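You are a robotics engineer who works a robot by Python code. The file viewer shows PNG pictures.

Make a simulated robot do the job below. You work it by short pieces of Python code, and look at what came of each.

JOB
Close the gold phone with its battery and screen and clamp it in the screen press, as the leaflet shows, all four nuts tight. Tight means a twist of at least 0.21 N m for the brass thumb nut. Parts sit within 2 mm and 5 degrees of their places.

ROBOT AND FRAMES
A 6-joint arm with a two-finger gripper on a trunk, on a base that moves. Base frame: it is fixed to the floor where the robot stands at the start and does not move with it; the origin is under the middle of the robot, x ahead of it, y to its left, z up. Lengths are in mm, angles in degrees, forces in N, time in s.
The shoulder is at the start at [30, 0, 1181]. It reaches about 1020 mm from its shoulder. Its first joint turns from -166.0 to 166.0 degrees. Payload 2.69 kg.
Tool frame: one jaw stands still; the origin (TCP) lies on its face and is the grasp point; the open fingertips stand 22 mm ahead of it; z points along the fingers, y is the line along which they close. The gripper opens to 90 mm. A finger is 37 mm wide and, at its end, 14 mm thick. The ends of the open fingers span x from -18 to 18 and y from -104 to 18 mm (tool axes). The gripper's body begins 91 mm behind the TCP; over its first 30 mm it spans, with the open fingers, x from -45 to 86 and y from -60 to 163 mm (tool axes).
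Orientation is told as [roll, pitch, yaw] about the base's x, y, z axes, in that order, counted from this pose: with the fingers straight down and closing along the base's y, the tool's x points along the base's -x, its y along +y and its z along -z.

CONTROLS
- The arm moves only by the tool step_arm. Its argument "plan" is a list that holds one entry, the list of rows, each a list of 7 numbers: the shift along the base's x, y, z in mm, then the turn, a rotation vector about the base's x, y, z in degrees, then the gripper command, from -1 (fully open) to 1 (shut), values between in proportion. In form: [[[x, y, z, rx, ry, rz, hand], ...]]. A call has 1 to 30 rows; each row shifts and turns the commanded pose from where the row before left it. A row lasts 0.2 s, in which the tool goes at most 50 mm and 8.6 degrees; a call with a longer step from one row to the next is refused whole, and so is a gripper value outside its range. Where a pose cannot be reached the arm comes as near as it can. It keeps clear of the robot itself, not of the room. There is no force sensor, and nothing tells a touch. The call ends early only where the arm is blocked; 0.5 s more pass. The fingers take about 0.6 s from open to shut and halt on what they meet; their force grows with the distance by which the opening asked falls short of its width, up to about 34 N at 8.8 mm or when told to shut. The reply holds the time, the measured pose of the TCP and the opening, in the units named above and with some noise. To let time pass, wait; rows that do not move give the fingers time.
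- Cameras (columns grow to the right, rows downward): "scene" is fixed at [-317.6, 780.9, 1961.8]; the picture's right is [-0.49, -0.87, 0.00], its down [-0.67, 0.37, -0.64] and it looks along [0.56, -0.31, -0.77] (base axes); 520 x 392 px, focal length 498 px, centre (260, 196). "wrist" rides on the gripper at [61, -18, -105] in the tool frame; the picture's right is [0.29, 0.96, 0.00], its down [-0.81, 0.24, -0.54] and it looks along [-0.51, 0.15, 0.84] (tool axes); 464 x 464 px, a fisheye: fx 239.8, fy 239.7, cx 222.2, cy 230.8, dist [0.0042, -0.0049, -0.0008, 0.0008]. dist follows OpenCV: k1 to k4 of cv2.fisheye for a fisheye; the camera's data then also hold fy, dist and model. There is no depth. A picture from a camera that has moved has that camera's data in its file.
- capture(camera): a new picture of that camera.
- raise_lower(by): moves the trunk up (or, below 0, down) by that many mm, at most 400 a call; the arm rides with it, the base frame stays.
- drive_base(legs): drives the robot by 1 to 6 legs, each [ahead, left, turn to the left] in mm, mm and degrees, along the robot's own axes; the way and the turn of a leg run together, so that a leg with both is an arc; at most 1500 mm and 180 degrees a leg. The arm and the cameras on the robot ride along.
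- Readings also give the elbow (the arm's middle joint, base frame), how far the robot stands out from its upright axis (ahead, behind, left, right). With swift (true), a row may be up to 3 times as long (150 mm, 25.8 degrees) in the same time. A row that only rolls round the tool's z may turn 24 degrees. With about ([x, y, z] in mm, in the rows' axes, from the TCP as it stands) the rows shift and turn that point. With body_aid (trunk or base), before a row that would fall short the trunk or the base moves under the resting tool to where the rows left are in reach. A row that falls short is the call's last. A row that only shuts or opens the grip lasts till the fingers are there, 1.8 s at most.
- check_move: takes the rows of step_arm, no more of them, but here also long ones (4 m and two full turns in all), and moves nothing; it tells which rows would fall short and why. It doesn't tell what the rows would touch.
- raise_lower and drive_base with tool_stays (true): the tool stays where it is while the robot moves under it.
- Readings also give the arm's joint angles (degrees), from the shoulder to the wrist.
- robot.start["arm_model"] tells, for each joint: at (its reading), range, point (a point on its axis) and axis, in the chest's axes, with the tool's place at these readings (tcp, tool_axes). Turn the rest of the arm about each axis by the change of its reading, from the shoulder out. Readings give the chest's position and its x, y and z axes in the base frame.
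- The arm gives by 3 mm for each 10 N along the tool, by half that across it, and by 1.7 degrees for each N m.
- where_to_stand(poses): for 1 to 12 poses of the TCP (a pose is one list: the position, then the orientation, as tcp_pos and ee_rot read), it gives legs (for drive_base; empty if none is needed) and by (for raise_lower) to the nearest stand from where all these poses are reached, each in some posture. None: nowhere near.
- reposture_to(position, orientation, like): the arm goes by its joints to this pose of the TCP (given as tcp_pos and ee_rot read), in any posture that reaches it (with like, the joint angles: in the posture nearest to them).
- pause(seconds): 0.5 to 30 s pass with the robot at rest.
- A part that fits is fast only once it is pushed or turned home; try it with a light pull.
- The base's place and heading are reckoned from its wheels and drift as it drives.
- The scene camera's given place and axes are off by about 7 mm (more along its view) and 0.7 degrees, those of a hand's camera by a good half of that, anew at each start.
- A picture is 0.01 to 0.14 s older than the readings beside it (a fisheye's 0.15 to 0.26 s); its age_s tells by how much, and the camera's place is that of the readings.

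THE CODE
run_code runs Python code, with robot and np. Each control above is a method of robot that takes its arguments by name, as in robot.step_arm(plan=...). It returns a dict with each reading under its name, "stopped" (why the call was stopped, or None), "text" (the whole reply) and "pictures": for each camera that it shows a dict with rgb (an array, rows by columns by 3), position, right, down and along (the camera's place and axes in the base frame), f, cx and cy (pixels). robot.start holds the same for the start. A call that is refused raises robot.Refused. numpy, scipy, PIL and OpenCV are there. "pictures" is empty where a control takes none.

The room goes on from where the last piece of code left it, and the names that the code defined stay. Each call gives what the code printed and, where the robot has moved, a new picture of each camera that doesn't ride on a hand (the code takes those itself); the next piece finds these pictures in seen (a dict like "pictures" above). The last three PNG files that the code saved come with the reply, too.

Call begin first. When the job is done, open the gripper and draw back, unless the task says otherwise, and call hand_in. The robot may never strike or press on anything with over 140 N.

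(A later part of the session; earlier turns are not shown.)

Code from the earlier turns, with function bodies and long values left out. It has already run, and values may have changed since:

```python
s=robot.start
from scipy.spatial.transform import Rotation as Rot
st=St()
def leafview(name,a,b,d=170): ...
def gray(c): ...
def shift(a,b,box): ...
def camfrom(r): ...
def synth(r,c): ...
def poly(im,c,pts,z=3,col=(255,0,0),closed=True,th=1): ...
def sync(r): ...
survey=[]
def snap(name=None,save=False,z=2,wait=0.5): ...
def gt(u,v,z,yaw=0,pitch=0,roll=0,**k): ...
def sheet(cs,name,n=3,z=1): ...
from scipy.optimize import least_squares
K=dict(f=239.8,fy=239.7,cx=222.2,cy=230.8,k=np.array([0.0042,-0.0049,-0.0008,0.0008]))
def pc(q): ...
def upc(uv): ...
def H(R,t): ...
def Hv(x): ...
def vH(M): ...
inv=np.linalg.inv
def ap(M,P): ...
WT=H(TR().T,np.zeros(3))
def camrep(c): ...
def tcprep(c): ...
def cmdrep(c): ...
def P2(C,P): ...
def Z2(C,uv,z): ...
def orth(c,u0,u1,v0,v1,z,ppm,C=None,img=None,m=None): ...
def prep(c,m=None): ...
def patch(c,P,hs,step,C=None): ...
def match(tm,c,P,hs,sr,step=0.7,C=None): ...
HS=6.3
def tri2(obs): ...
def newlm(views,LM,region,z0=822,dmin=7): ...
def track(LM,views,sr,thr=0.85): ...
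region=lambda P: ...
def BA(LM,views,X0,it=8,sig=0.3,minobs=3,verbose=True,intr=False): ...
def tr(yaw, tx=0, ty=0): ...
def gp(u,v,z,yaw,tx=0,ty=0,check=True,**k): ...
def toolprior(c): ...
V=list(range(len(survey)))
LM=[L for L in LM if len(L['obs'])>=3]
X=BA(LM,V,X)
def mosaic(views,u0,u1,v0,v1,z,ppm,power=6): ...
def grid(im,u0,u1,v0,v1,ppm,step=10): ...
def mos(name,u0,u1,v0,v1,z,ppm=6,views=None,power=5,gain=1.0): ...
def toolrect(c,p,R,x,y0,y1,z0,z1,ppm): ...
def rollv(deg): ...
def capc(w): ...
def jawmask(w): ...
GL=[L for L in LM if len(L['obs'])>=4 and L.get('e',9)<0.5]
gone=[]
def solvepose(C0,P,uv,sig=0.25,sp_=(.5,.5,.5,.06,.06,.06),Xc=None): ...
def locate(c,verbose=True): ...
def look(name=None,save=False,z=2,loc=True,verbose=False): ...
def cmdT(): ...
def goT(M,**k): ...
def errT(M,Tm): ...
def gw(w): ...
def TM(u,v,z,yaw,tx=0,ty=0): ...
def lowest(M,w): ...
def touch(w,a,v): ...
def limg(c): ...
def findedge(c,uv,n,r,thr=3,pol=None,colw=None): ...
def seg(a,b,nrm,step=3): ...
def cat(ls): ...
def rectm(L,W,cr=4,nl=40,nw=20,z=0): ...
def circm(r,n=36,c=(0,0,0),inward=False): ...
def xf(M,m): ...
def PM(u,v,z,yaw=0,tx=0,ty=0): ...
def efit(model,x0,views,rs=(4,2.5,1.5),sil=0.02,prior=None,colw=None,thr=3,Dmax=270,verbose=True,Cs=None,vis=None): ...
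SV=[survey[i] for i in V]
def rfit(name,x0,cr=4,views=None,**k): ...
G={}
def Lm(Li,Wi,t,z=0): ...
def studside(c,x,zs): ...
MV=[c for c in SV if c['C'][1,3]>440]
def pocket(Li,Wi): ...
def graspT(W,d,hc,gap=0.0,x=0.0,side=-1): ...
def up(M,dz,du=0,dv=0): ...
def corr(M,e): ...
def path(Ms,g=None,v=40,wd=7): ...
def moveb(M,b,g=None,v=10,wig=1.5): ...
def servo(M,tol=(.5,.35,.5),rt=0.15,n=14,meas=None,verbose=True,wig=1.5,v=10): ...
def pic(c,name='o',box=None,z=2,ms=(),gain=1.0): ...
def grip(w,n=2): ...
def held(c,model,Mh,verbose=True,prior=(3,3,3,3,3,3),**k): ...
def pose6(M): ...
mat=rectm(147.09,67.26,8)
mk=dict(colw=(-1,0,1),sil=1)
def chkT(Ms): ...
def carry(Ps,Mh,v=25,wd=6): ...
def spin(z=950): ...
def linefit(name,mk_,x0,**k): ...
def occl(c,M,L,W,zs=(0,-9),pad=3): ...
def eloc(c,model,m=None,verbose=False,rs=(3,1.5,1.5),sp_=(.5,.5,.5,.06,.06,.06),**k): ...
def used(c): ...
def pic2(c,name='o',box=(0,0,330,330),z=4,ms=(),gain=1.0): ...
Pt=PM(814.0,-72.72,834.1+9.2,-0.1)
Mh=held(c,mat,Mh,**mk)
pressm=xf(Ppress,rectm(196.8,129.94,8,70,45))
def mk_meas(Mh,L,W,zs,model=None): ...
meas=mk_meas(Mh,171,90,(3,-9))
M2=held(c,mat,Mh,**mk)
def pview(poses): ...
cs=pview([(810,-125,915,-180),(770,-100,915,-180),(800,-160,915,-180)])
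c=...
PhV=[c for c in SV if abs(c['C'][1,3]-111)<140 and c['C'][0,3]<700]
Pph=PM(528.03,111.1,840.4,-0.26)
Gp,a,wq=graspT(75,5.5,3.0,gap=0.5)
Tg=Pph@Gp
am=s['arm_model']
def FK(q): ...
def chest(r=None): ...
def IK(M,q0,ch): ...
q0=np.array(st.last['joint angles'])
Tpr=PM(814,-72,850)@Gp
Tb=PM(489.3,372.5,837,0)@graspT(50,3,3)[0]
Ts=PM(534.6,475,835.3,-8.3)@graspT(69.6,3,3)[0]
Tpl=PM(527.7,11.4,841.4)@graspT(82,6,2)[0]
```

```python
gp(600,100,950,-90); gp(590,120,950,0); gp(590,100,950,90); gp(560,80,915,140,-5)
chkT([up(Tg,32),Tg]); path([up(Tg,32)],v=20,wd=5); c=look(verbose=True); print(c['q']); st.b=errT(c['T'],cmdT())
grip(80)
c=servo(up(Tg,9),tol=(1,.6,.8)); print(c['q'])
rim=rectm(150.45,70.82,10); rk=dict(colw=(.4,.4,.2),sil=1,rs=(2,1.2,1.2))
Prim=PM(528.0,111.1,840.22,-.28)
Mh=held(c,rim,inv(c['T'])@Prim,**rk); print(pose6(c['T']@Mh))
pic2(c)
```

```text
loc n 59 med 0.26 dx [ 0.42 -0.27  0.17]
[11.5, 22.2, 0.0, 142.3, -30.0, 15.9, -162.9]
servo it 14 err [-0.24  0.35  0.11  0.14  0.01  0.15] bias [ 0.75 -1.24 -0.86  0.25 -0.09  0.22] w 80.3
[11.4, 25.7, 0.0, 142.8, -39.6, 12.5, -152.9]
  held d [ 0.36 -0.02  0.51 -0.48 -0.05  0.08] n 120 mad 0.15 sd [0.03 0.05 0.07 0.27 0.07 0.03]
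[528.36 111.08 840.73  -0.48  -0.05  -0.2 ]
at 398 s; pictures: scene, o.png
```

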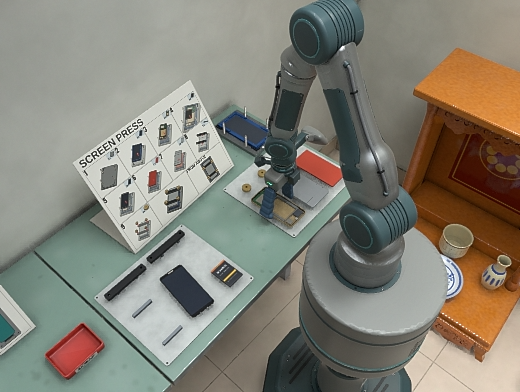

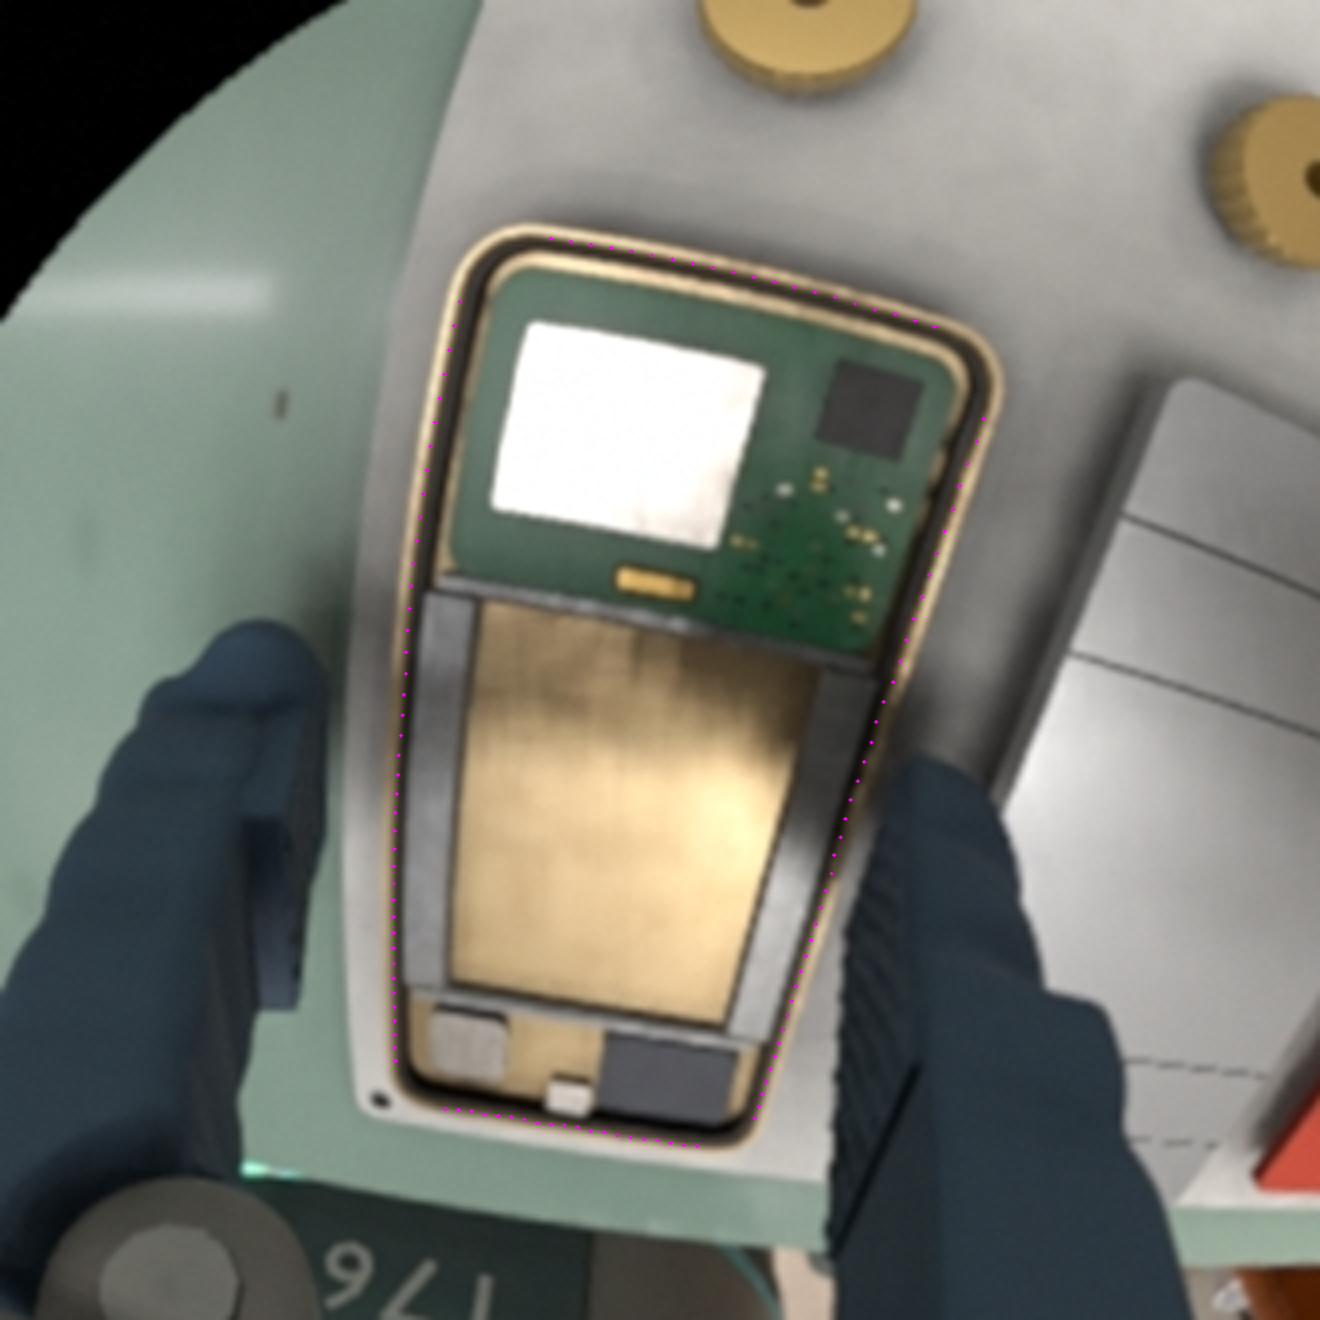

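```python
moveb(up(Tg,0.5,0,-0.5),st.b,v=3); c=look(); print(errT(c['T'],Tg)); st.b=st.b+0.5*(errT(c['T'],cmdT())-st.b)
c=servo(Tg,tol=(1,.45,.5),rt=0.3,n=8); print(lowest(c['T'],74.3))
Mh=held(c,rim,inv(c['T'])@Prim,**rk); print(pose6(c['T']@Mh))
grip(73); c=look(); Mh=held(c,rim,Mh,**rk); print(c['w'],pose6(c['T']@Mh),errT(c['T'],Tg))
grip(69); c=look(); Mh=held(c,rim,Mh,**rk); print(c['w'],pose6(c['T']@Mh),errT(c['T'],Tg))
gone.append((445,612,68,155))
path([up(cmdT(),15)],v=4); c=look(); Mh=held(c,rim,Mh,**rk); print(c['w'],pose6(c['T']@Mh),errT(c['T'],Tg),c['q'])
pic2(c,z=3)
```

```text
[ 0.48  0.31  0.66  0.15 -0.01  0.18]
servo it 7 err [ 0.16 -0.01 -0.04 -0.03  0.06  0.07] bias [ 0.77 -1.48 -1.26  0.28 -0.17  0.06] w 80.3
(np.float64(834.8452938230714), np.float64(833.969495842604))
  held d [ 0.37 -0.1   0.76 -0.17 -0.14  0.09] n 105 mad 0.17 sd [0.03 0.05 0.06 0.23 0.06 0.03]
[528.37 111.   840.98  -0.17  -0.14  -0.19]
  held d [-0.42 -1.14  0.05 -0.12 -0.2  -0.  ] n 93 mad 0.08 sd [0.03 0.05 0.06 0.22 0.06 0.03]
73.0 [528.36 111.03 841.42  -0.3   -0.39  -0.24] [ 0.52  1.16  0.35 -0.03  0.01  0.01]
  held d [ 0.02 -0.34 -0.11  0.18  0.    0.  ] n 91 mad 0.12 sd [0.03 0.05 0.06 0.22 0.06 0.03]
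72.4 [528.34 110.98 841.35  -0.18  -0.31  -0.2 ] [ 0.53  1.46  0.43 -0.09  0.09  0.05]
  held d [ 0.    0.04 -0.11 -0.4  -0.16  0.04] n 92 mad 0.10 sd [0.03 0.05 0.06 0.23 0.06 0.03]
72.4 [528.81 109.51 854.76  -0.5   -0.37  -0.15] [ 1.03 -0.06 13.91 -0.02  0.19  0.06] [11.3, 24.9, 0.0, 142.5, -37.0, 13.6, -155.4]
at 413 s; pictures: scene, o.png
```

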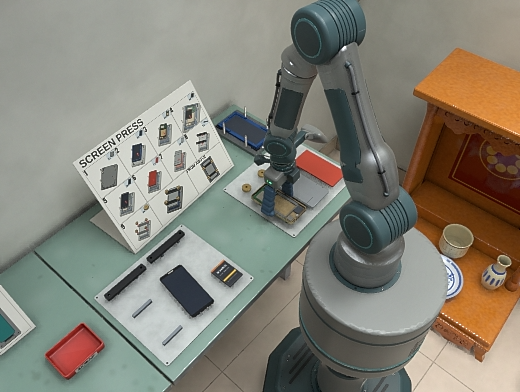

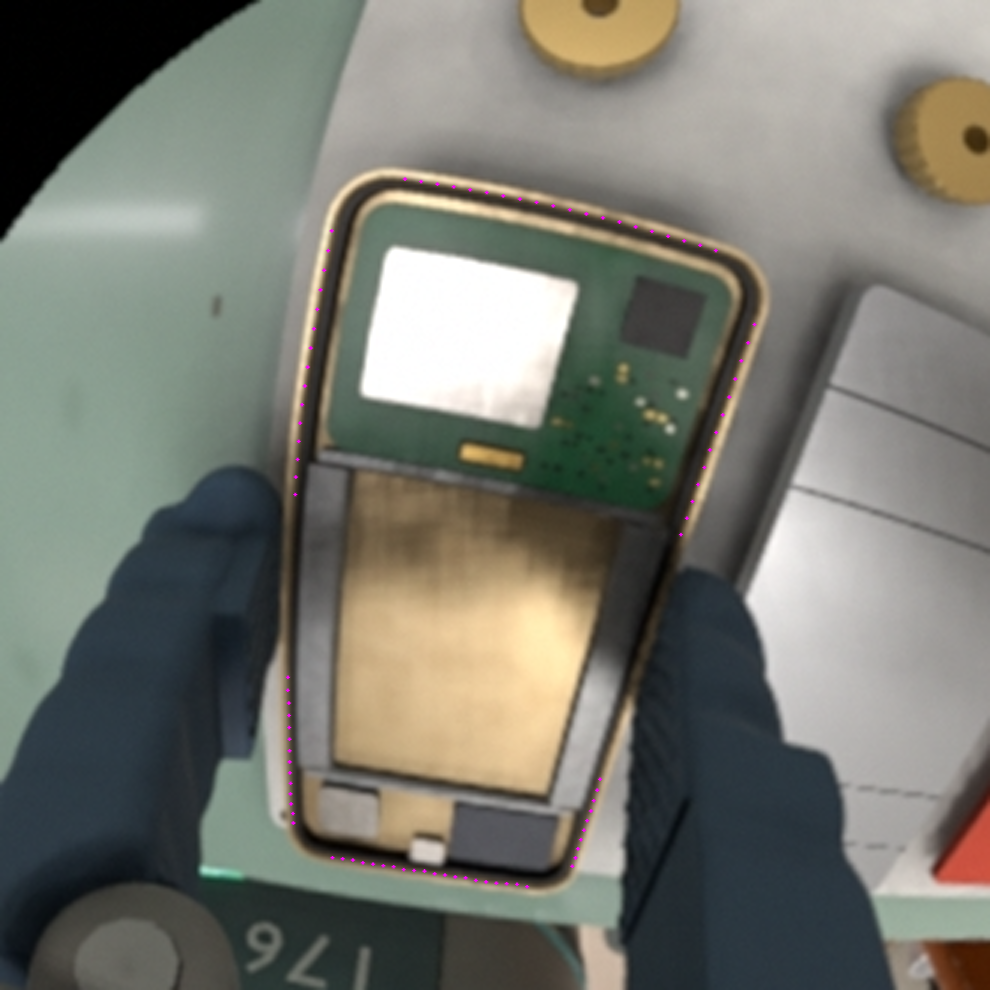

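```python
import copy
Ksave=copy.deepcopy(K); Csave=[survey[i]['C'].copy() for i in V]; Psave=[L['P'].copy() for L in LM]; offs=BA.off.copy()
X2=BA([L for L in LM if L.get('e',9)<0.6],V,X,intr=True); print(K)
K.update(Ksave)
for i,C in zip(V,Csave): survey[i]['C']=C
for L,p in zip(LM,Psave): L['P']=p
BA.off=offs
phL=[L for L in GL if 445<L['P'][0]<612 and 68<L['P'][1]<155 and L['P'][2]>833]
def heldlm(c,Ls,P0,Mh):
    # landmarks of a part whose pose in the map was P0
    Cv=P0@inv(c['T']@Mh)@c['C']; P=[];U=[]
    for L in Ls:
        r=match(L['tm'],c,L['P'],HS,2.5,C=Cv)
        if r and r[1]>0.85: P.append(L['P']);U.append(r[0])
    P=ap(inv(P0),np.array(P));U=np.array(U)
    o=least_squares(lambda x:(P2(X,ap(Mh@Hv(x),P))-U).ravel(),np.zeros(6),loss='soft_l1',f_scale=0.3)
    print('  lm n',len(P),'d',o.x,'med',np.median(abs(o.fun)).round(2)); return Mh@Hv(o.x)
M2=heldlm(c,phL,Prim,Mh)
for k in (8,17,23,36,40):
    cc=survey[k]; cc['T']=cc['C']@inv(X)
    try: print(k,cc['C'][:3,3],pose6(cc['T']@held(cc,rim,inv(cc['T'])@Prim,verbose=False,prior=(3,3,3,.05,.05,.05),**rk)))
    except Exception as ex: pass
```

```text
pts 260 obs 2507 med 0.165 p90 0.5 X [  67.28  -16.77 -109.15] [-0.26  0.28 -0.07] +- [0.14 0.27 0.42 0.04 0.05 0.02] off [-0.14 -0.52 -0.02]
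 prior rms [0.54 0.64 0.52 0.04 0.04 0.05 0.61 0.56 0.69 0.06 0.04 0.05]
{'f': np.float64(239.59383812066847), 'fy': np.float64(239.49383812066844), 'cx': np.float64(222.34682681936442), 'cy': np.float64(230.6810349900095), 'k': array([ 0., -0., -0.,  0.])}
  lm n 33 d [-0.34  0.07 -0.91  0.12  0.48 -0.12] med 0.17
17 [ 493.16   85.81 1010.3 ] [528.05 111.09 840.5   -0.01   0.04  -0.3 ]
23 [ 604.14   80.71 1019.75] [528.41 111.13 840.44  -0.    -0.03  -0.24]
36 [ 633.2   120.56 1039.08] [528.28 111.11 840.09   0.     0.01  -0.28]
40 [ 596.03  114.01 1037.48] [528.33 111.15 840.6   -0.01  -0.    -0.26]
at 413 s; pictures: none, as the robot has not moved
```

```python
Mh=M2; P=cmdT()@Mh
carry([PM(530,110,868,-3),PM(560,110,910,-40),PM(590,130,950,-90),PM(600,150,950,-200),PM(620,60,950,-315),PM(660,-72,950,-360),PM(814,-72.3,915)],Mh)
c=look(loc=False); st.b=errT(c['T'],cmdT()); Mh=heldlm(c,phL,Prim,Mh); print(c['q'])
Pmould=PM(813.9,-72.2,842.3,-0.09)
Pt=up(Pmould,7.5)
moveb(up(Pt,40)@inv(Mh),st.b); moveb(up(Pt,10)@inv(Mh),st.b,v=6)
c=look(loc=False); Mh=heldlm(c,phL,Prim,Mh)
def mk_meas(Mh,L,W,zs,model=None):
    def meas(c):
        m=occl(c,toolprior(c)@Mh,L,W,zs,2)&occl(c,Pmould,171,90,(3,-8),2)
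        return eloc(c,model or pressm,m)
    return meas
meas=mk_meas(Mh,155,76,(0,-8)); meas(c); print(errT(c['T']@Mh,Pt)); st.b=errT(c['T'],cmdT())
mouldm=rectm(169.71,89.08,3,z=2.62)
pic2(c,ms=[xf(Pmould,mouldm),xf(c['T']@Mh,rectm(154.5,75,10,z=0.2))])
```

```text
lm n 35 d [-0.13  0.28 -0.36 -0.55  0.16  0.1 ] med 0.25
[22.0, 47.8, 0.0, 78.2, -9.3, 51.1, 163.3]
  lm n 37 d [ 0.06 -0.03  0.2   0.08  0.02  0.08] med 0.25
[ 1.38 -1.55  9.25  0.02 -0.23  0.12]
at 432 s; pictures: scene, o.png
```

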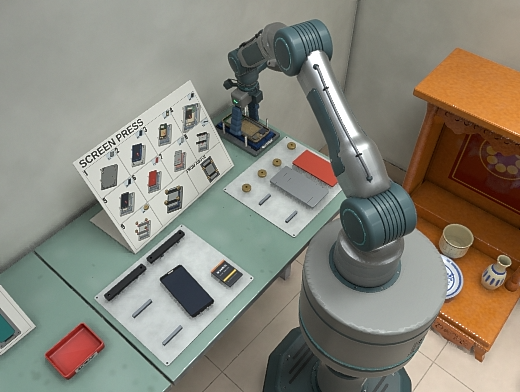

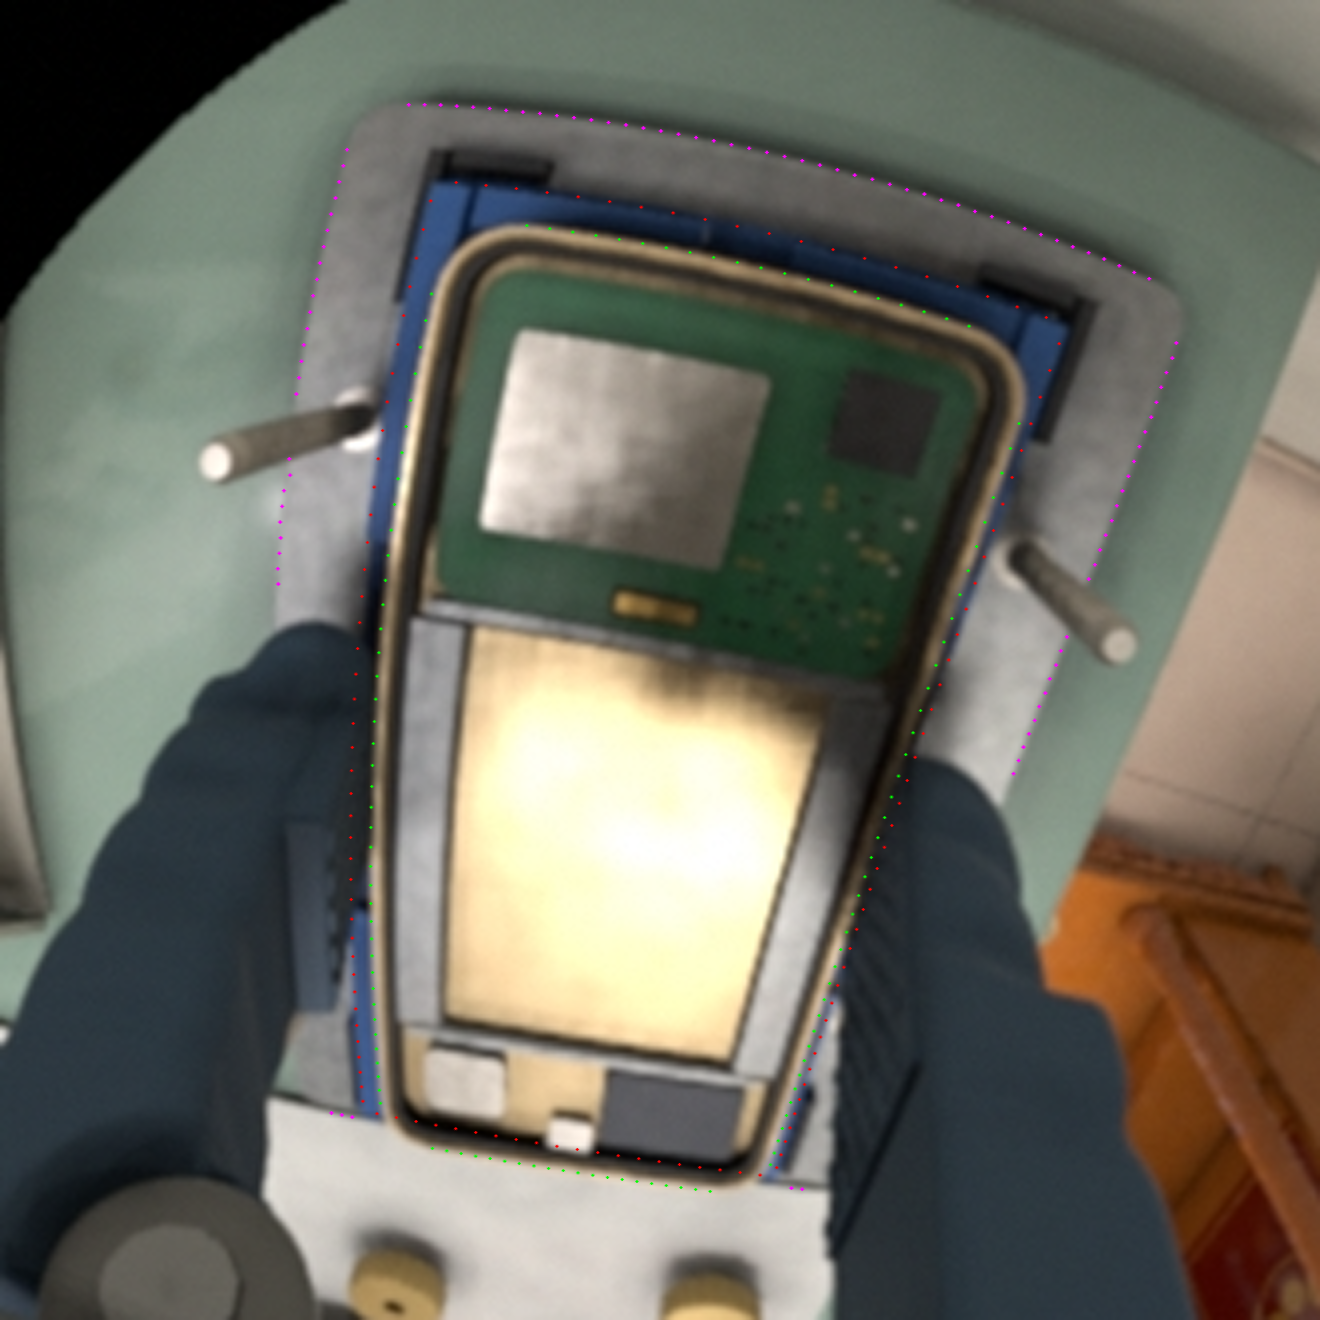

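```python
outm=rectm(154.3,74.7,10,z=0.3)
print(efit(lambda x: xf(c['T']@Mh@PM(x[0],x[1],0,x[2]),rectm(x[3],x[4],10,z=0.3)),[0,0,0,154.5,75],[c],colw=(1,.3,-.8)*np.array(-1),rs=(2,1.5),verbose=True))
c=servo(up(Pt,4.3)@inv(Mh),tol=(.3,.3,.6),rt=0.2,meas=meas,n=25)
Me=held(c,rim,Mh,**rk)
for dz in (1.8,0.0):
    moveb(up(Pt,dz)@inv(Mh),st.b,v=3); c=look(loc=False); meas(c); M2=held(c,rim,Me,**rk)@inv(Me)@Mh; print(dz,errT(c['T']@M2,Pt),lowest(c['T'],c['w']))
```

```text
[ -0.6   -0.04  -0.13 156.71  75.31] n 77 views 1 mad 0.12 sd [0.05 0.03 0.03 0.1  0.05]
[ -0.6   -0.04  -0.13 156.71  75.31]
servo it 15 err [ 0.23 -0.06  0.13 -0.06 -0.09 -0.02] bias [ 1.67  0.03 -2.32  0.06 -0.18 -0.13] w 72.4
  held d [ 0.15 -0.26  0.7   0.76 -0.17 -0.04] n 92 mad 0.17 sd [0.03 0.05 0.07 0.24 0.06 0.03]
  held d [ 0.02  0.    0.03 -0.04 -0.79 -0.06] n 91 mad 0.17 sd [0.03 0.05 0.06 0.22 0.06 0.03]
1.8 [ 0.67 -0.19  0.83 -0.11 -0.93 -0.03] (np.float64(845.157313759836), np.float64(845.0017082690733))
  held d [ 0.   -0.01 -0.02 -0.07 -0.78 -0.07] n 91 mad 0.17 sd [0.03 0.05 0.06 0.22 0.06 0.03]
0.0 [ 0.68 -0.21  0.77 -0.12 -0.88 -0.03] (np.float64(845.1439019042375), np.float64(845.005265804262))
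at 452 s; pictures: scene
```

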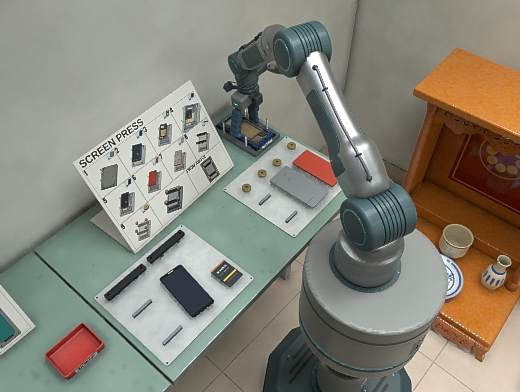

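```python
def stat(c=None):
    c=look(loc=False); meas(c); M2=held(c,rim,Me,verbose=False,**rk)@inv(Me)@Mh; print('part',errT(c['T']@M2,Pt),'inhand',vH(inv(Mh)@M2),'arm',errT(c['T'],cmdT())-st.b); return c
path([up(cmdT(),0,-1.0,0.2)]); c=stat()
pic2(c)
```

```text
part [-0.25 -0.02 -0.57 -0.25 -0.05 -0.09] inhand [-0.05  0.03 -0.09 -0.12 -0.09 -0.04] arm [ 0.78 -0.21 -0.4  -0.14  0.04 -0.05]
at 453 s; pictures: scene, o.png
```

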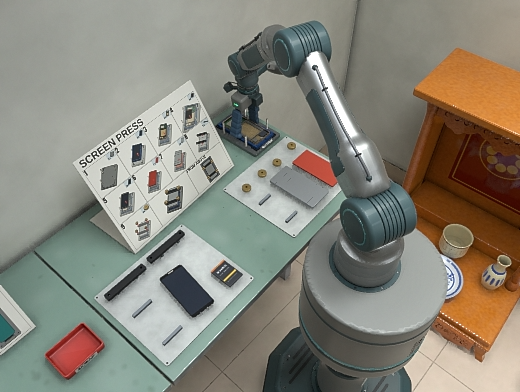

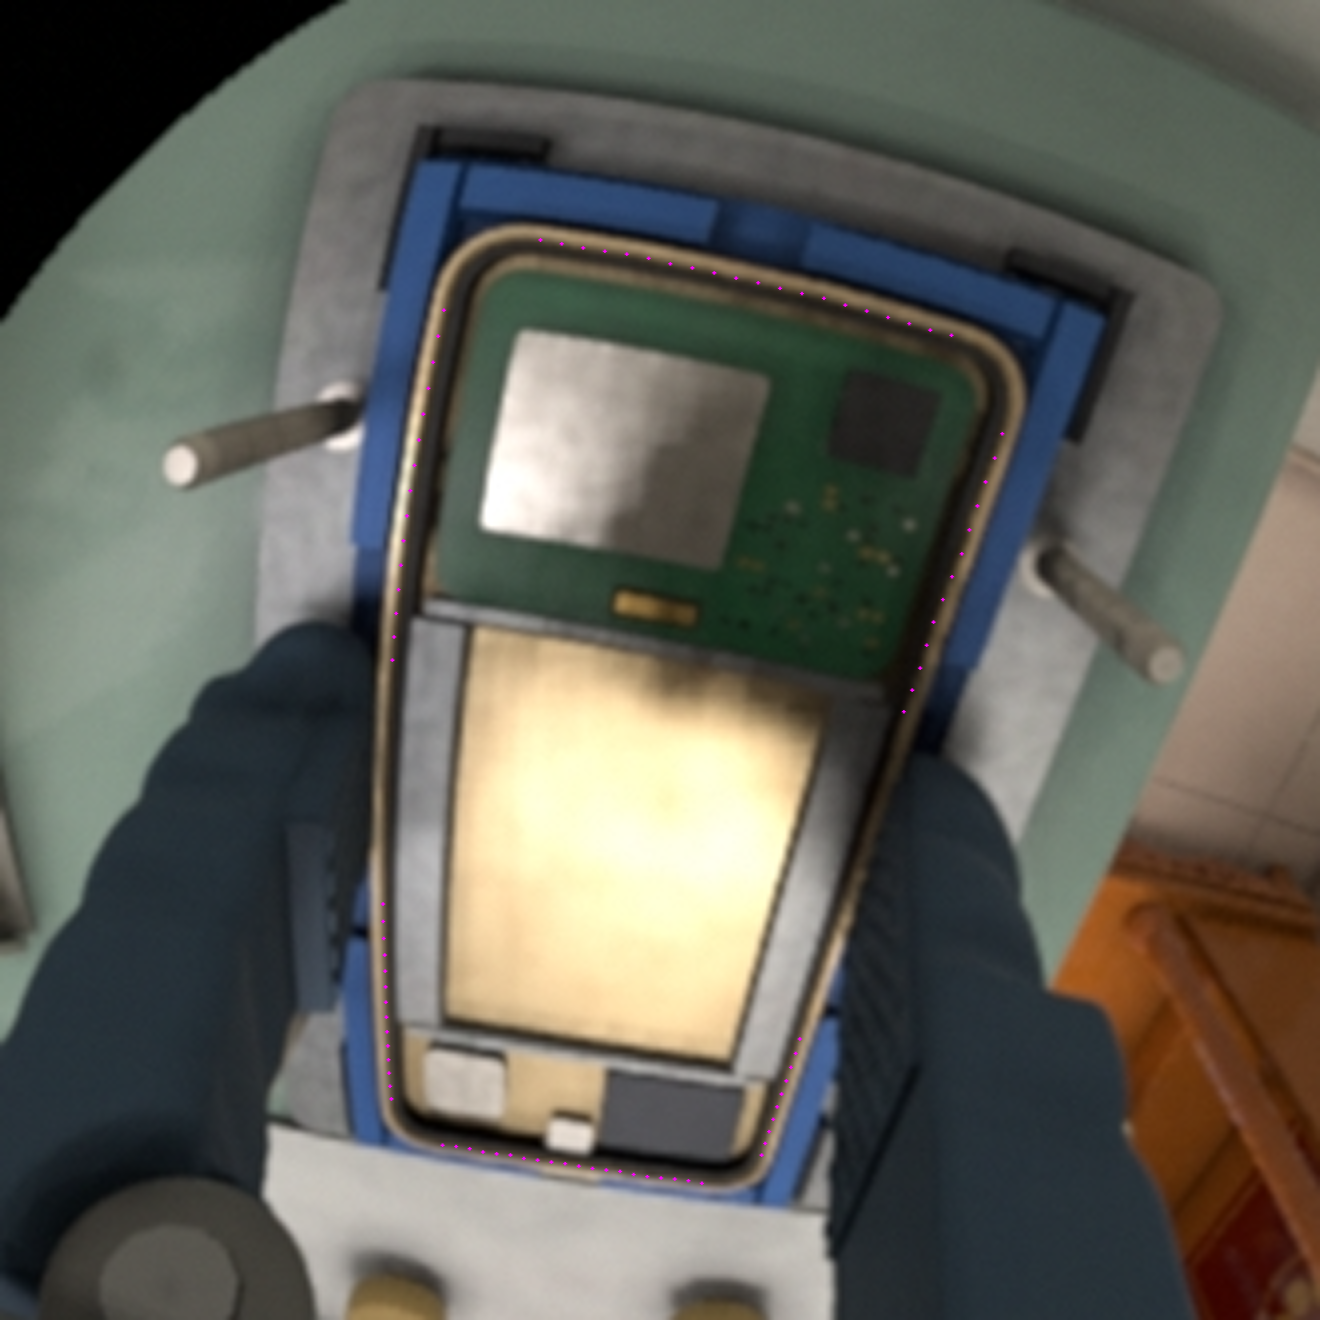

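```python
grip(80,3); c=stat()
path([up(cmdT(),0.5,0,-1.0),up(cmdT(),14,0,-1.0)],v=4); path([up(cmdT(),50)],v=15); grip(90)
def review(extra=None):
    cs=pview([(810,-125,915,-180),(770,-100,915,-180),(800,-160,915,-180)])
    for c in cs:
        m=occl(c,Pmould,171,90,(3,-9),2)
        if extra is not None: m&=occl(c,*extra)
        eloc(c,pressm,m,True)
    return cs
cs=review()
G['ph2']=efit(lambda x: xf(PM(*x),rim),[814,-72.2,849.8,0],cs,**rk)
bay=xf(PM(-11.35,0.05,-3.03),rectm(73.4,53.62,4)); bk=dict(colw=(.3,.3,.4),sil=1,rs=(1.5,1.2,1.2))
G['ph3']=efit(lambda x: xf(PM(*x),bay),[814,-72.2,849.8,0],cs,**bk)
for c in cs: print(pose6(c['T']@heldlm(c,phL,Prim,inv(c['T'])@Pt)))
efit(lambda x: xf(PM(*x),mouldm),[813.9,-72.2,842.3,0],cs,colw=(1,0,-1))
pic(cs[0],'o',(0,0,330,330),4)
```

```text
part [-0.27  0.28 -1.15 -1.03  0.06 -0.1 ] inhand [-0.36  0.43 -0.09 -0.92 -0.03 -0.04] arm [ 1.07 -0.32 -0.99 -0.11  0.08 -0.06]
  eloc d [ 0.54  0.06 -0.27  0.03  0.02  0.01] n 145 mad 0.12 sd [0.07 0.07 0.08 0.04 0.03 0.03]
  eloc d [ 0.12 -0.23 -0.2  -0.01 -0.04 -0.04] n 162 mad 0.11 sd [0.09 0.07 0.06 0.04 0.03 0.02]
  eloc d [ 0.32 -0.45 -0.21  0.03  0.03  0.02] n 81 mad 0.07 sd [0.09 0.15 0.13 0.04 0.04 0.03]
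[813.7  -72.34 848.83  -0.16] n 351 views 3 mad 0.16 sd [0.02 0.02 0.04 0.02]
[813.53 -72.43 849.05  -0.14] n 336 views 3 mad 0.13 sd [0.03 0.02 0.06 0.04]
  lm n 41 d [-0.17 -0.29 -0.35 -0.15 -0.26 -0.12] med 0.15
[813.73 -72.49 849.45  -0.15  -0.26  -0.21]
  lm n 39 d [-0.32 -0.2  -0.97  0.71  0.4  -0.07] med 0.12
[813.58 -72.4  848.83   0.71   0.4   -0.16]
  lm n 43 d [-0.24  0.16 -1.5  -0.44  0.3  -0.03] med 0.15
[813.66 -72.04 848.3   -0.44   0.3   -0.12]
[814.33 -72.27 843.11  -0.06] n 279 views 3 mad 0.44 sd [0.03 0.03 0.05 0.03]
at 462 s; pictures: scene, o.png
```

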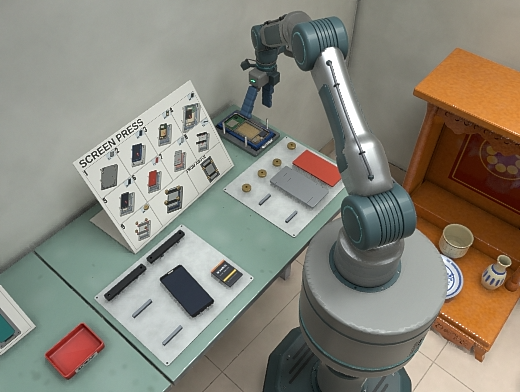

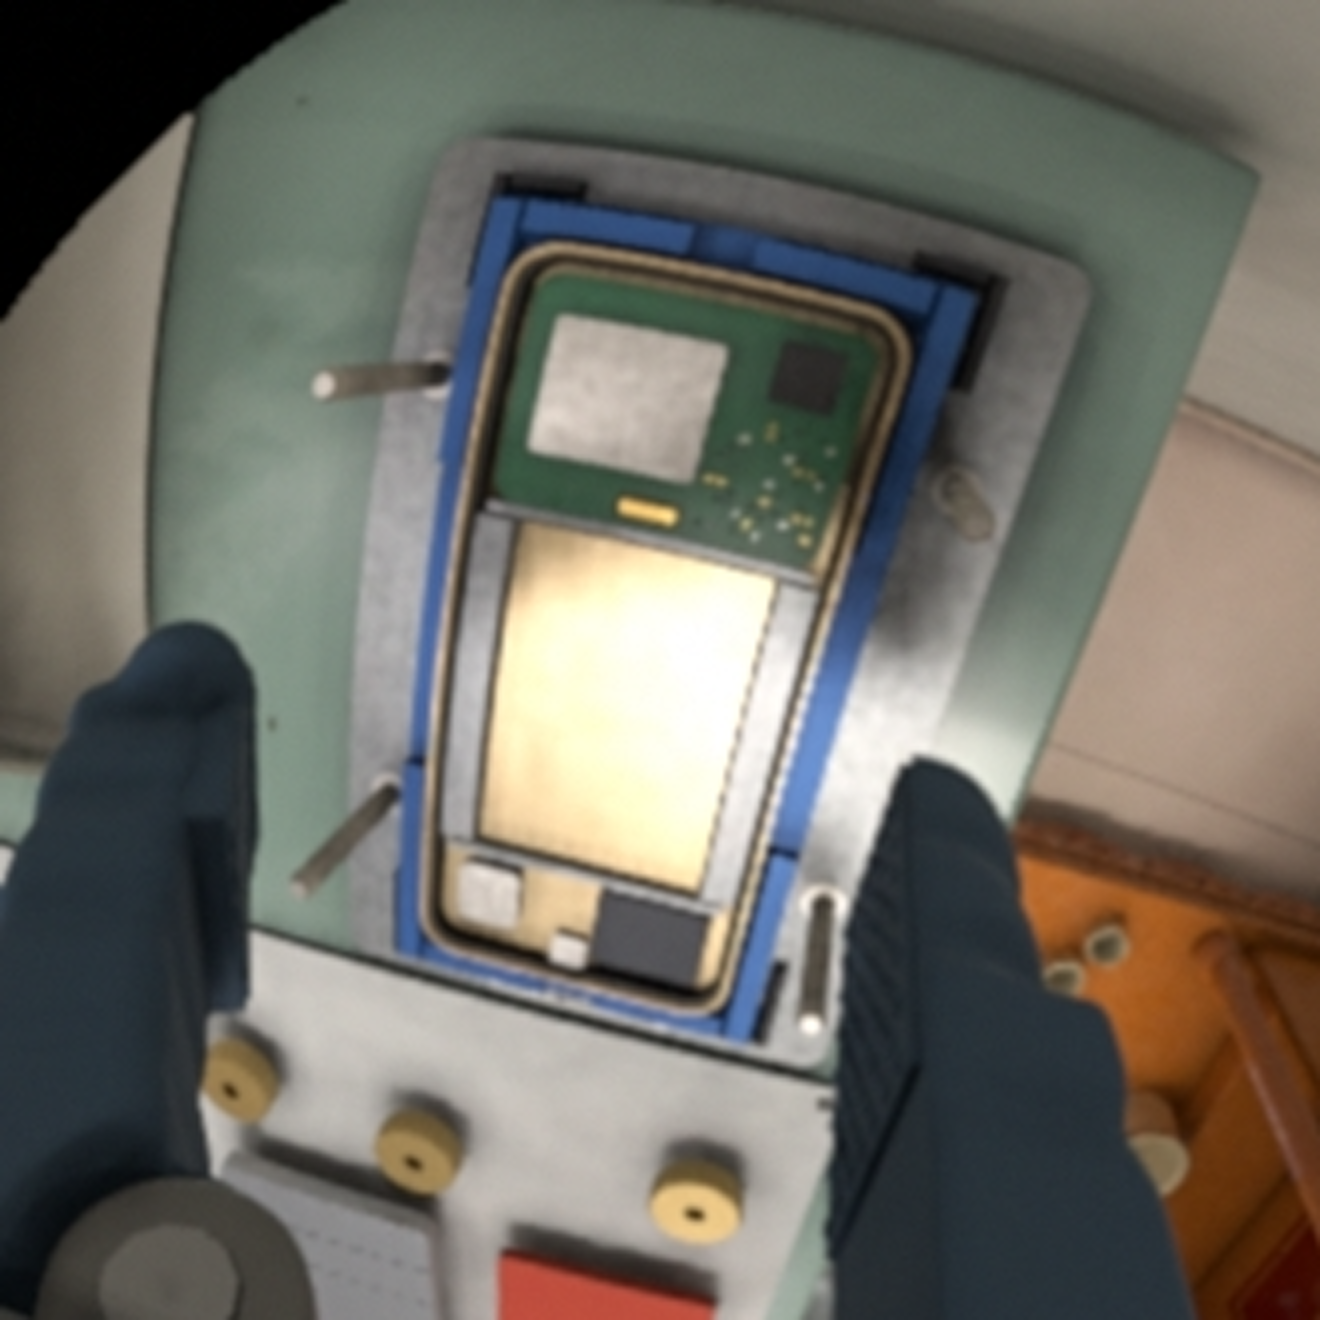

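```python
Pphone=PM(813.63,-72.37,849.0,-0.16)
Pb=PM(489.4,372.55,837.1,-0.3)
Gb,a,wq=graspT(50,4,3.0,gap=0.5,x=-23); print(a,wq)
Tg=Pb@Gb
print(IK(Tg,np.array([-37,29,0,138,-22,19,-122]),chest()))
gp(680,-80,950,-180); gp(600,100,960,-90); gp(590,250,960,0); gp(560,380,950,100); gp(490,360,910,175,-6)
grip(57)
chkT([up(Tg,30),Tg]); path([up(Tg,30)],v=20,wd=5); c=look(verbose=True); print(c['q']); st.b=errT(c['T'],cmdT())
c=servo(up(Tg,8,0,-.5),tol=(1,.6,.8),rt=0.35)
bL=[L for L in GL if 450<L['P'][0]<530 and 343<L['P'][1]<402 and L['P'][2]>833]
batm=rectm(69.94,50.1,3); bk2=dict(rs=(2,1.5,1.2))
M1=heldlm(c,bL,Pb,inv(c['T'])@Pb); M2=held(c,batm,inv(c['T'])@Pb,**bk2)
pic2(c)
```

```text
7.6368998805339015 48.59614826734845
(array([ -39.,   28.,  142.,  -22.,   16., -119.]), np.float64(0.0))
  loc n 18 med 0.16 dx [ 0.16  0.18 -0.19]
[-38.9, 22.7, 0.0, 142.3, -17.6, 20.4, -124.0]
servo it 3 err [ 0.22  0.23 -0.49 -0.05  0.1   0.16] bias [ 0.48  1.22 -2.31  0.08 -0.11 -0.05] w 56.5
  lm n 13 d [ 0.13  0.01  0.18  1.78 -1.1  -0.18] med 0.06
  held d [-0.23 -0.09  0.52  0.37 -1.03  0.07] n 83 mad 0.09 sd [0.25 0.03 0.15 0.32 0.47 0.07]
at 483 s; pictures: scene, o.png
```

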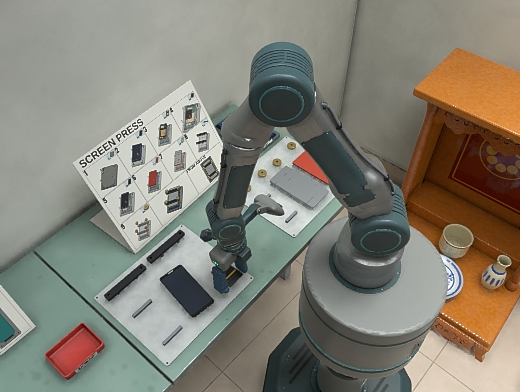

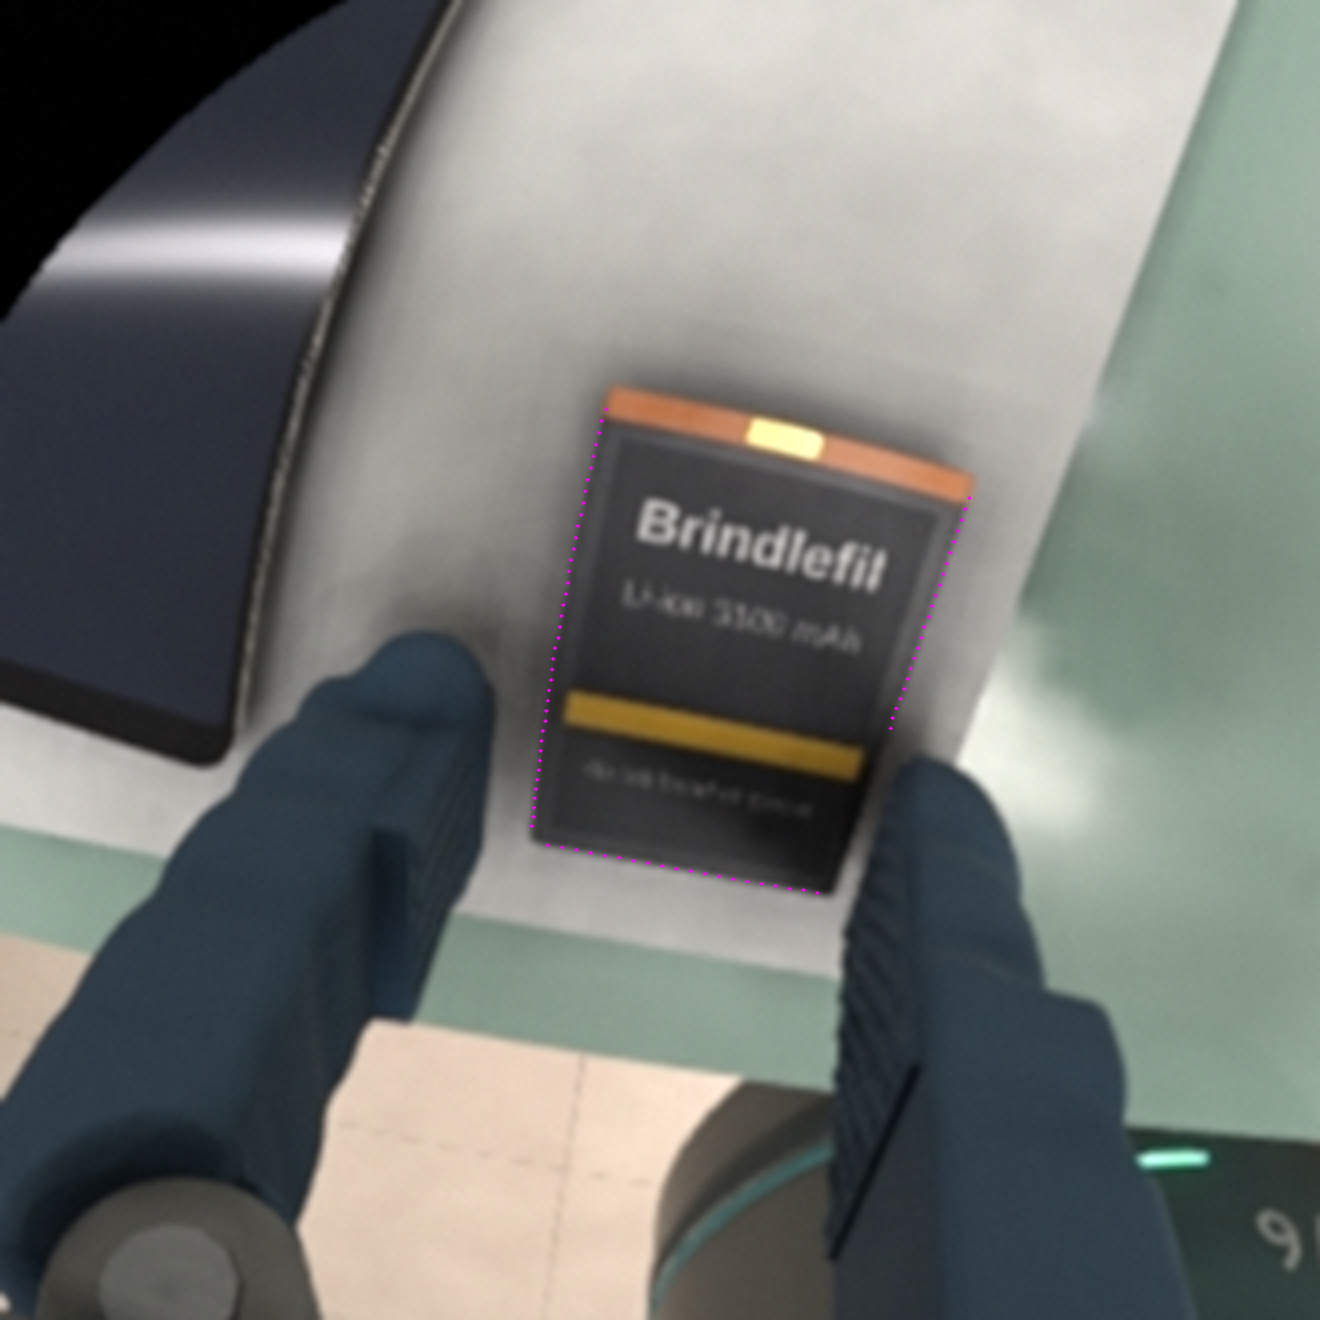

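```python
def selfmodel(c,M,model,r=1.8,colw=None,thr=4):
    P,Tn,N=xf(M,model); C=c['C']; uv=P2(C,P); t=P2(C,P+0.1*Tn)-uv; t/=np.linalg.norm(t,axis=1,keepdims=True); n=np.c_[-t[:,1],t[:,0]]
    n*=np.sign(((P2(C,P+0.1*N)-uv)*n).sum(1))[:,None]
    o,ok=findedge(c,uv,n,r,thr,colw=colw); ok&=(uv.min(1)>4)&(uv.max(1)<459)
    k=((P2(C,P+0.1*N)-uv)*n).sum(1)/0.1
    return tuple(x[ok] for x in (model[0]+model[2]*(o/k)[:,None],model[1],model[2]))
batfull=cat([rectm(69.94,50.1,3,25,18)]+[seg([x,-20,0],[x,20,0],[1,0,0],2.5) for x in(30.6,-8.4,-13.6)])
moveb(up(Tg,0.5,0,-0.5),st.b,v=3); c=look(); print(errT(c['T'],Tg)); st.b=st.b+0.5*(errT(c['T'],cmdT())-st.b)
c=servo(Tg,tol=(1,.45,.4),rt=0.3,n=12); print(lowest(c['T'],50))
bm=selfmodel(c,Pb,batfull); bk2=dict(rs=(3,1.5,1.2),sil=1); print(len(bm[0]))
Mh=held(c,bm,inv(c['T'])@Pb,**bk2); print(pose6(c['T']@Mh))
gone.append((450,530,343,402))
grip(48.5); c=look(); Mh=held(c,bm,Mh,**bk2); print(c['w'],pose6(c['T']@Mh),errT(c['T'],Tg))
grip(44.5); c=look(); Mh=held(c,bm,Mh,**bk2); print(c['w'],pose6(c['T']@Mh),errT(c['T'],Tg))
path([up(cmdT(),15)],v=4); c=look(); Mh=held(c,bm,Mh,**bk2); print(c['w'],pose6(c['T']@Mh),errT(c['T'],Tg),c['q'])
print('tool in part',pose6(inv(Mh)),lowest(inv(Mh),c['w']))
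pic2(c,z=3)
```

```text
[0.35 0.07 2.3  0.   0.07 0.13]
servo it 2 err [0.71 0.03 0.03 0.02 0.09 0.13] bias [ 0.91  1.08 -1.05  0.09  0.02  0.15] w 56.5
(np.float64(833.0962085974775), np.float64(830.4690022158094))
122
  held d [-0.    0.01 -0.01 -0.09 -0.02  0.02] n 122 mad 0.03 sd [0.03 0.03 0.08 0.25 0.13 0.07]
[489.4  372.56 837.09  -0.09  -0.02  -0.28]
  held d [-0.26 -0.46  0.3  -0.33 -0.03  0.72] n 111 mad 0.07 sd [0.03 0.04 0.09 0.3  0.14 0.1 ]
49.2 [489.69 372.06 837.24  -0.55   0.07  -0.06] [ 1.1   0.22 -0.04 -0.12  0.2  -0.37]
  held d [-0.02 -0.3   0.02  0.29  0.03 -0.17] n 109 mad 0.07 sd [0.03 0.04 0.09 0.3  0.15 0.1 ]
48.3 [489.93 371.66 837.69   0.08  -0.26  -0.19] [ 1.27  0.01  0.13  0.22 -0.16 -0.33]
  held d [-0.    0.05 -0.03  0.27 -0.   -0.11] n 109 mad 0.09 sd [0.03 0.04 0.09 0.3  0.14 0.1 ]
48.3 [489.63 371.14 851.76   0.39  -0.26  -0.34] [ 0.95 -0.55 14.22  0.26 -0.16 -0.37] [-38.4, 25.2, 0.0, 142.3, -19.5, 17.9, -122.3]
tool in part [-22.19 -22.23  17.02 172.23   0.11  -0.33] (np.float64(-4.217354807968597), np.float64(-6.930387308326296))
at 491 s; pictures: scene, o.png
```

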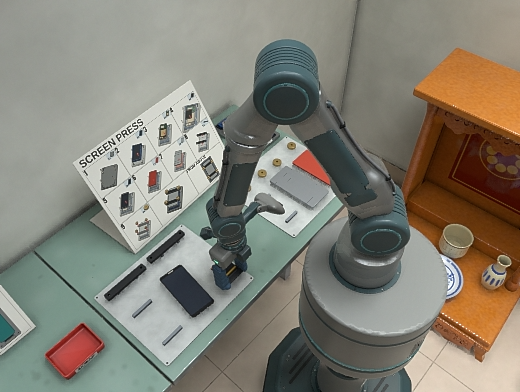

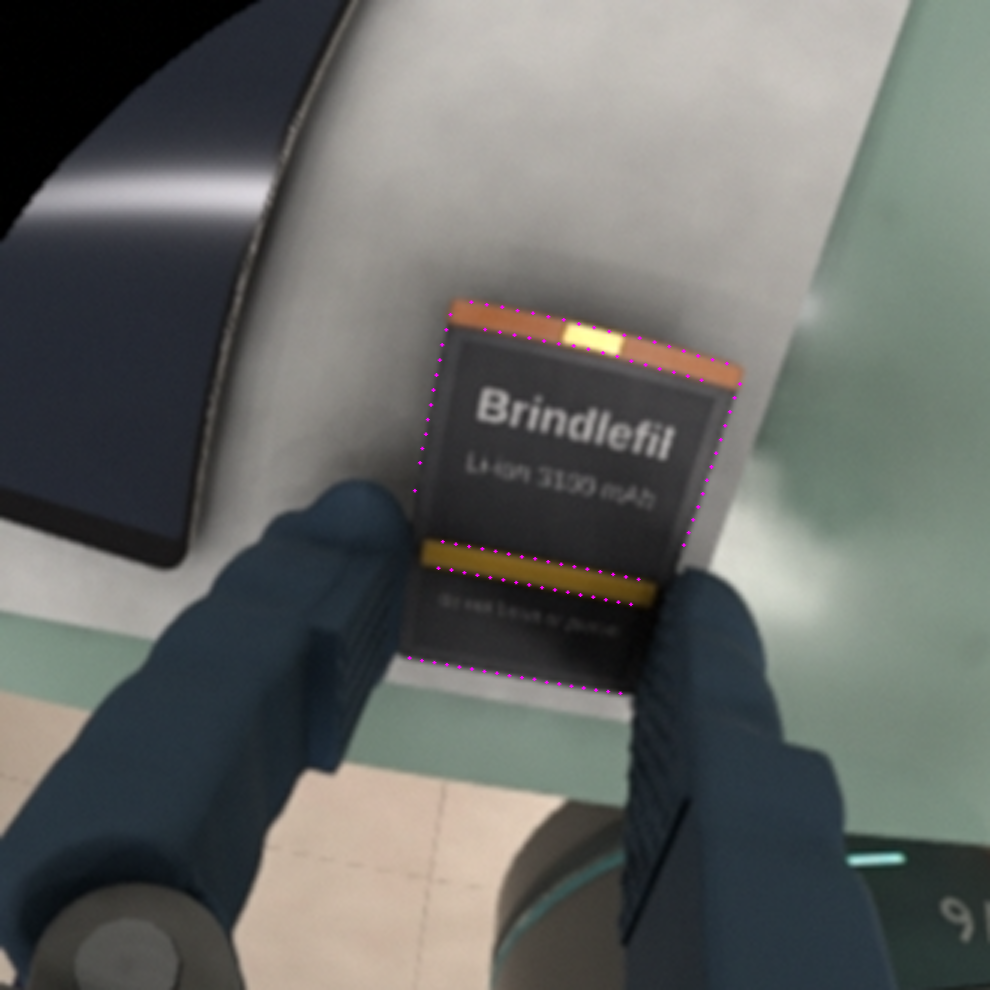

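```python
carry([PM(500,372,900,-10),PM(570,380,950,-70),PM(600,300,950,-150),PM(610,200,950,-225),PM(630,60,950,-315),PM(680,-72,950,-360),PM(802,-72.3,915)],Mh)
c=look(loc=False); st.b=errT(c['T'],cmdT()); Mh=held(c,bm,Mh,**bk2); print(c['q'])
def dip(Pseat,L,t,th,du=0,h=0):
    # Pseat: seated pose of the top face; pitched about the far bottom edge
    E=np.array([L/2,0,-t]); return Pseat@PM(du,0,h)@H(np.eye(3),E)@PM(0,0,0,0,0,th)@H(np.eye(3),-E)
Pbs=Pphone@PM(-11.35,0.05,847.2-849.0)
Pt=dip(Pbs,70,4,12,-0.2,0.7)
chkT([up(Pt,40)@inv(Mh),Pt@inv(Mh)])
moveb(up(Pt,35)@inv(Mh),st.b); moveb(up(Pt,7)@inv(Mh),st.b,v=6)
c=look(loc=False); Mh=held(c,bm,Mh,**bk2)
meas=mk_meas(Mh,71,51,(0,-4)); meas(c); print(errT(c['T']@Mh,Pt),c['q']); st.b=errT(c['T'],cmdT())
pic2(c,ms=[xf(Pphone,bay),xf(Pphone,rim),xf(c['T']@Mh,batm)])
```

```text
held d [-0.05 -0.05 -0.29 -0.14 -0.26  0.07] n 110 mad 0.13 sd [0.03 0.04 0.11 0.33 0.16 0.12]
[22.1, 43.3, 0.0, 87.0, -9.7, 47.0, 164.2]
  held d [ 0.04  0.1  -0.03 -1.02  3.32  0.1 ] n 108 mad 0.37 sd [0.03 0.05 0.12 0.4  0.21 0.13]
[ 0.32 -0.82  8.63 -0.87  3.41  0.15] [20.6, 53.9, 0.0, 74.3, -13.1, 61.2, 166.2]
at 512 s; pictures: scene, o.png
```

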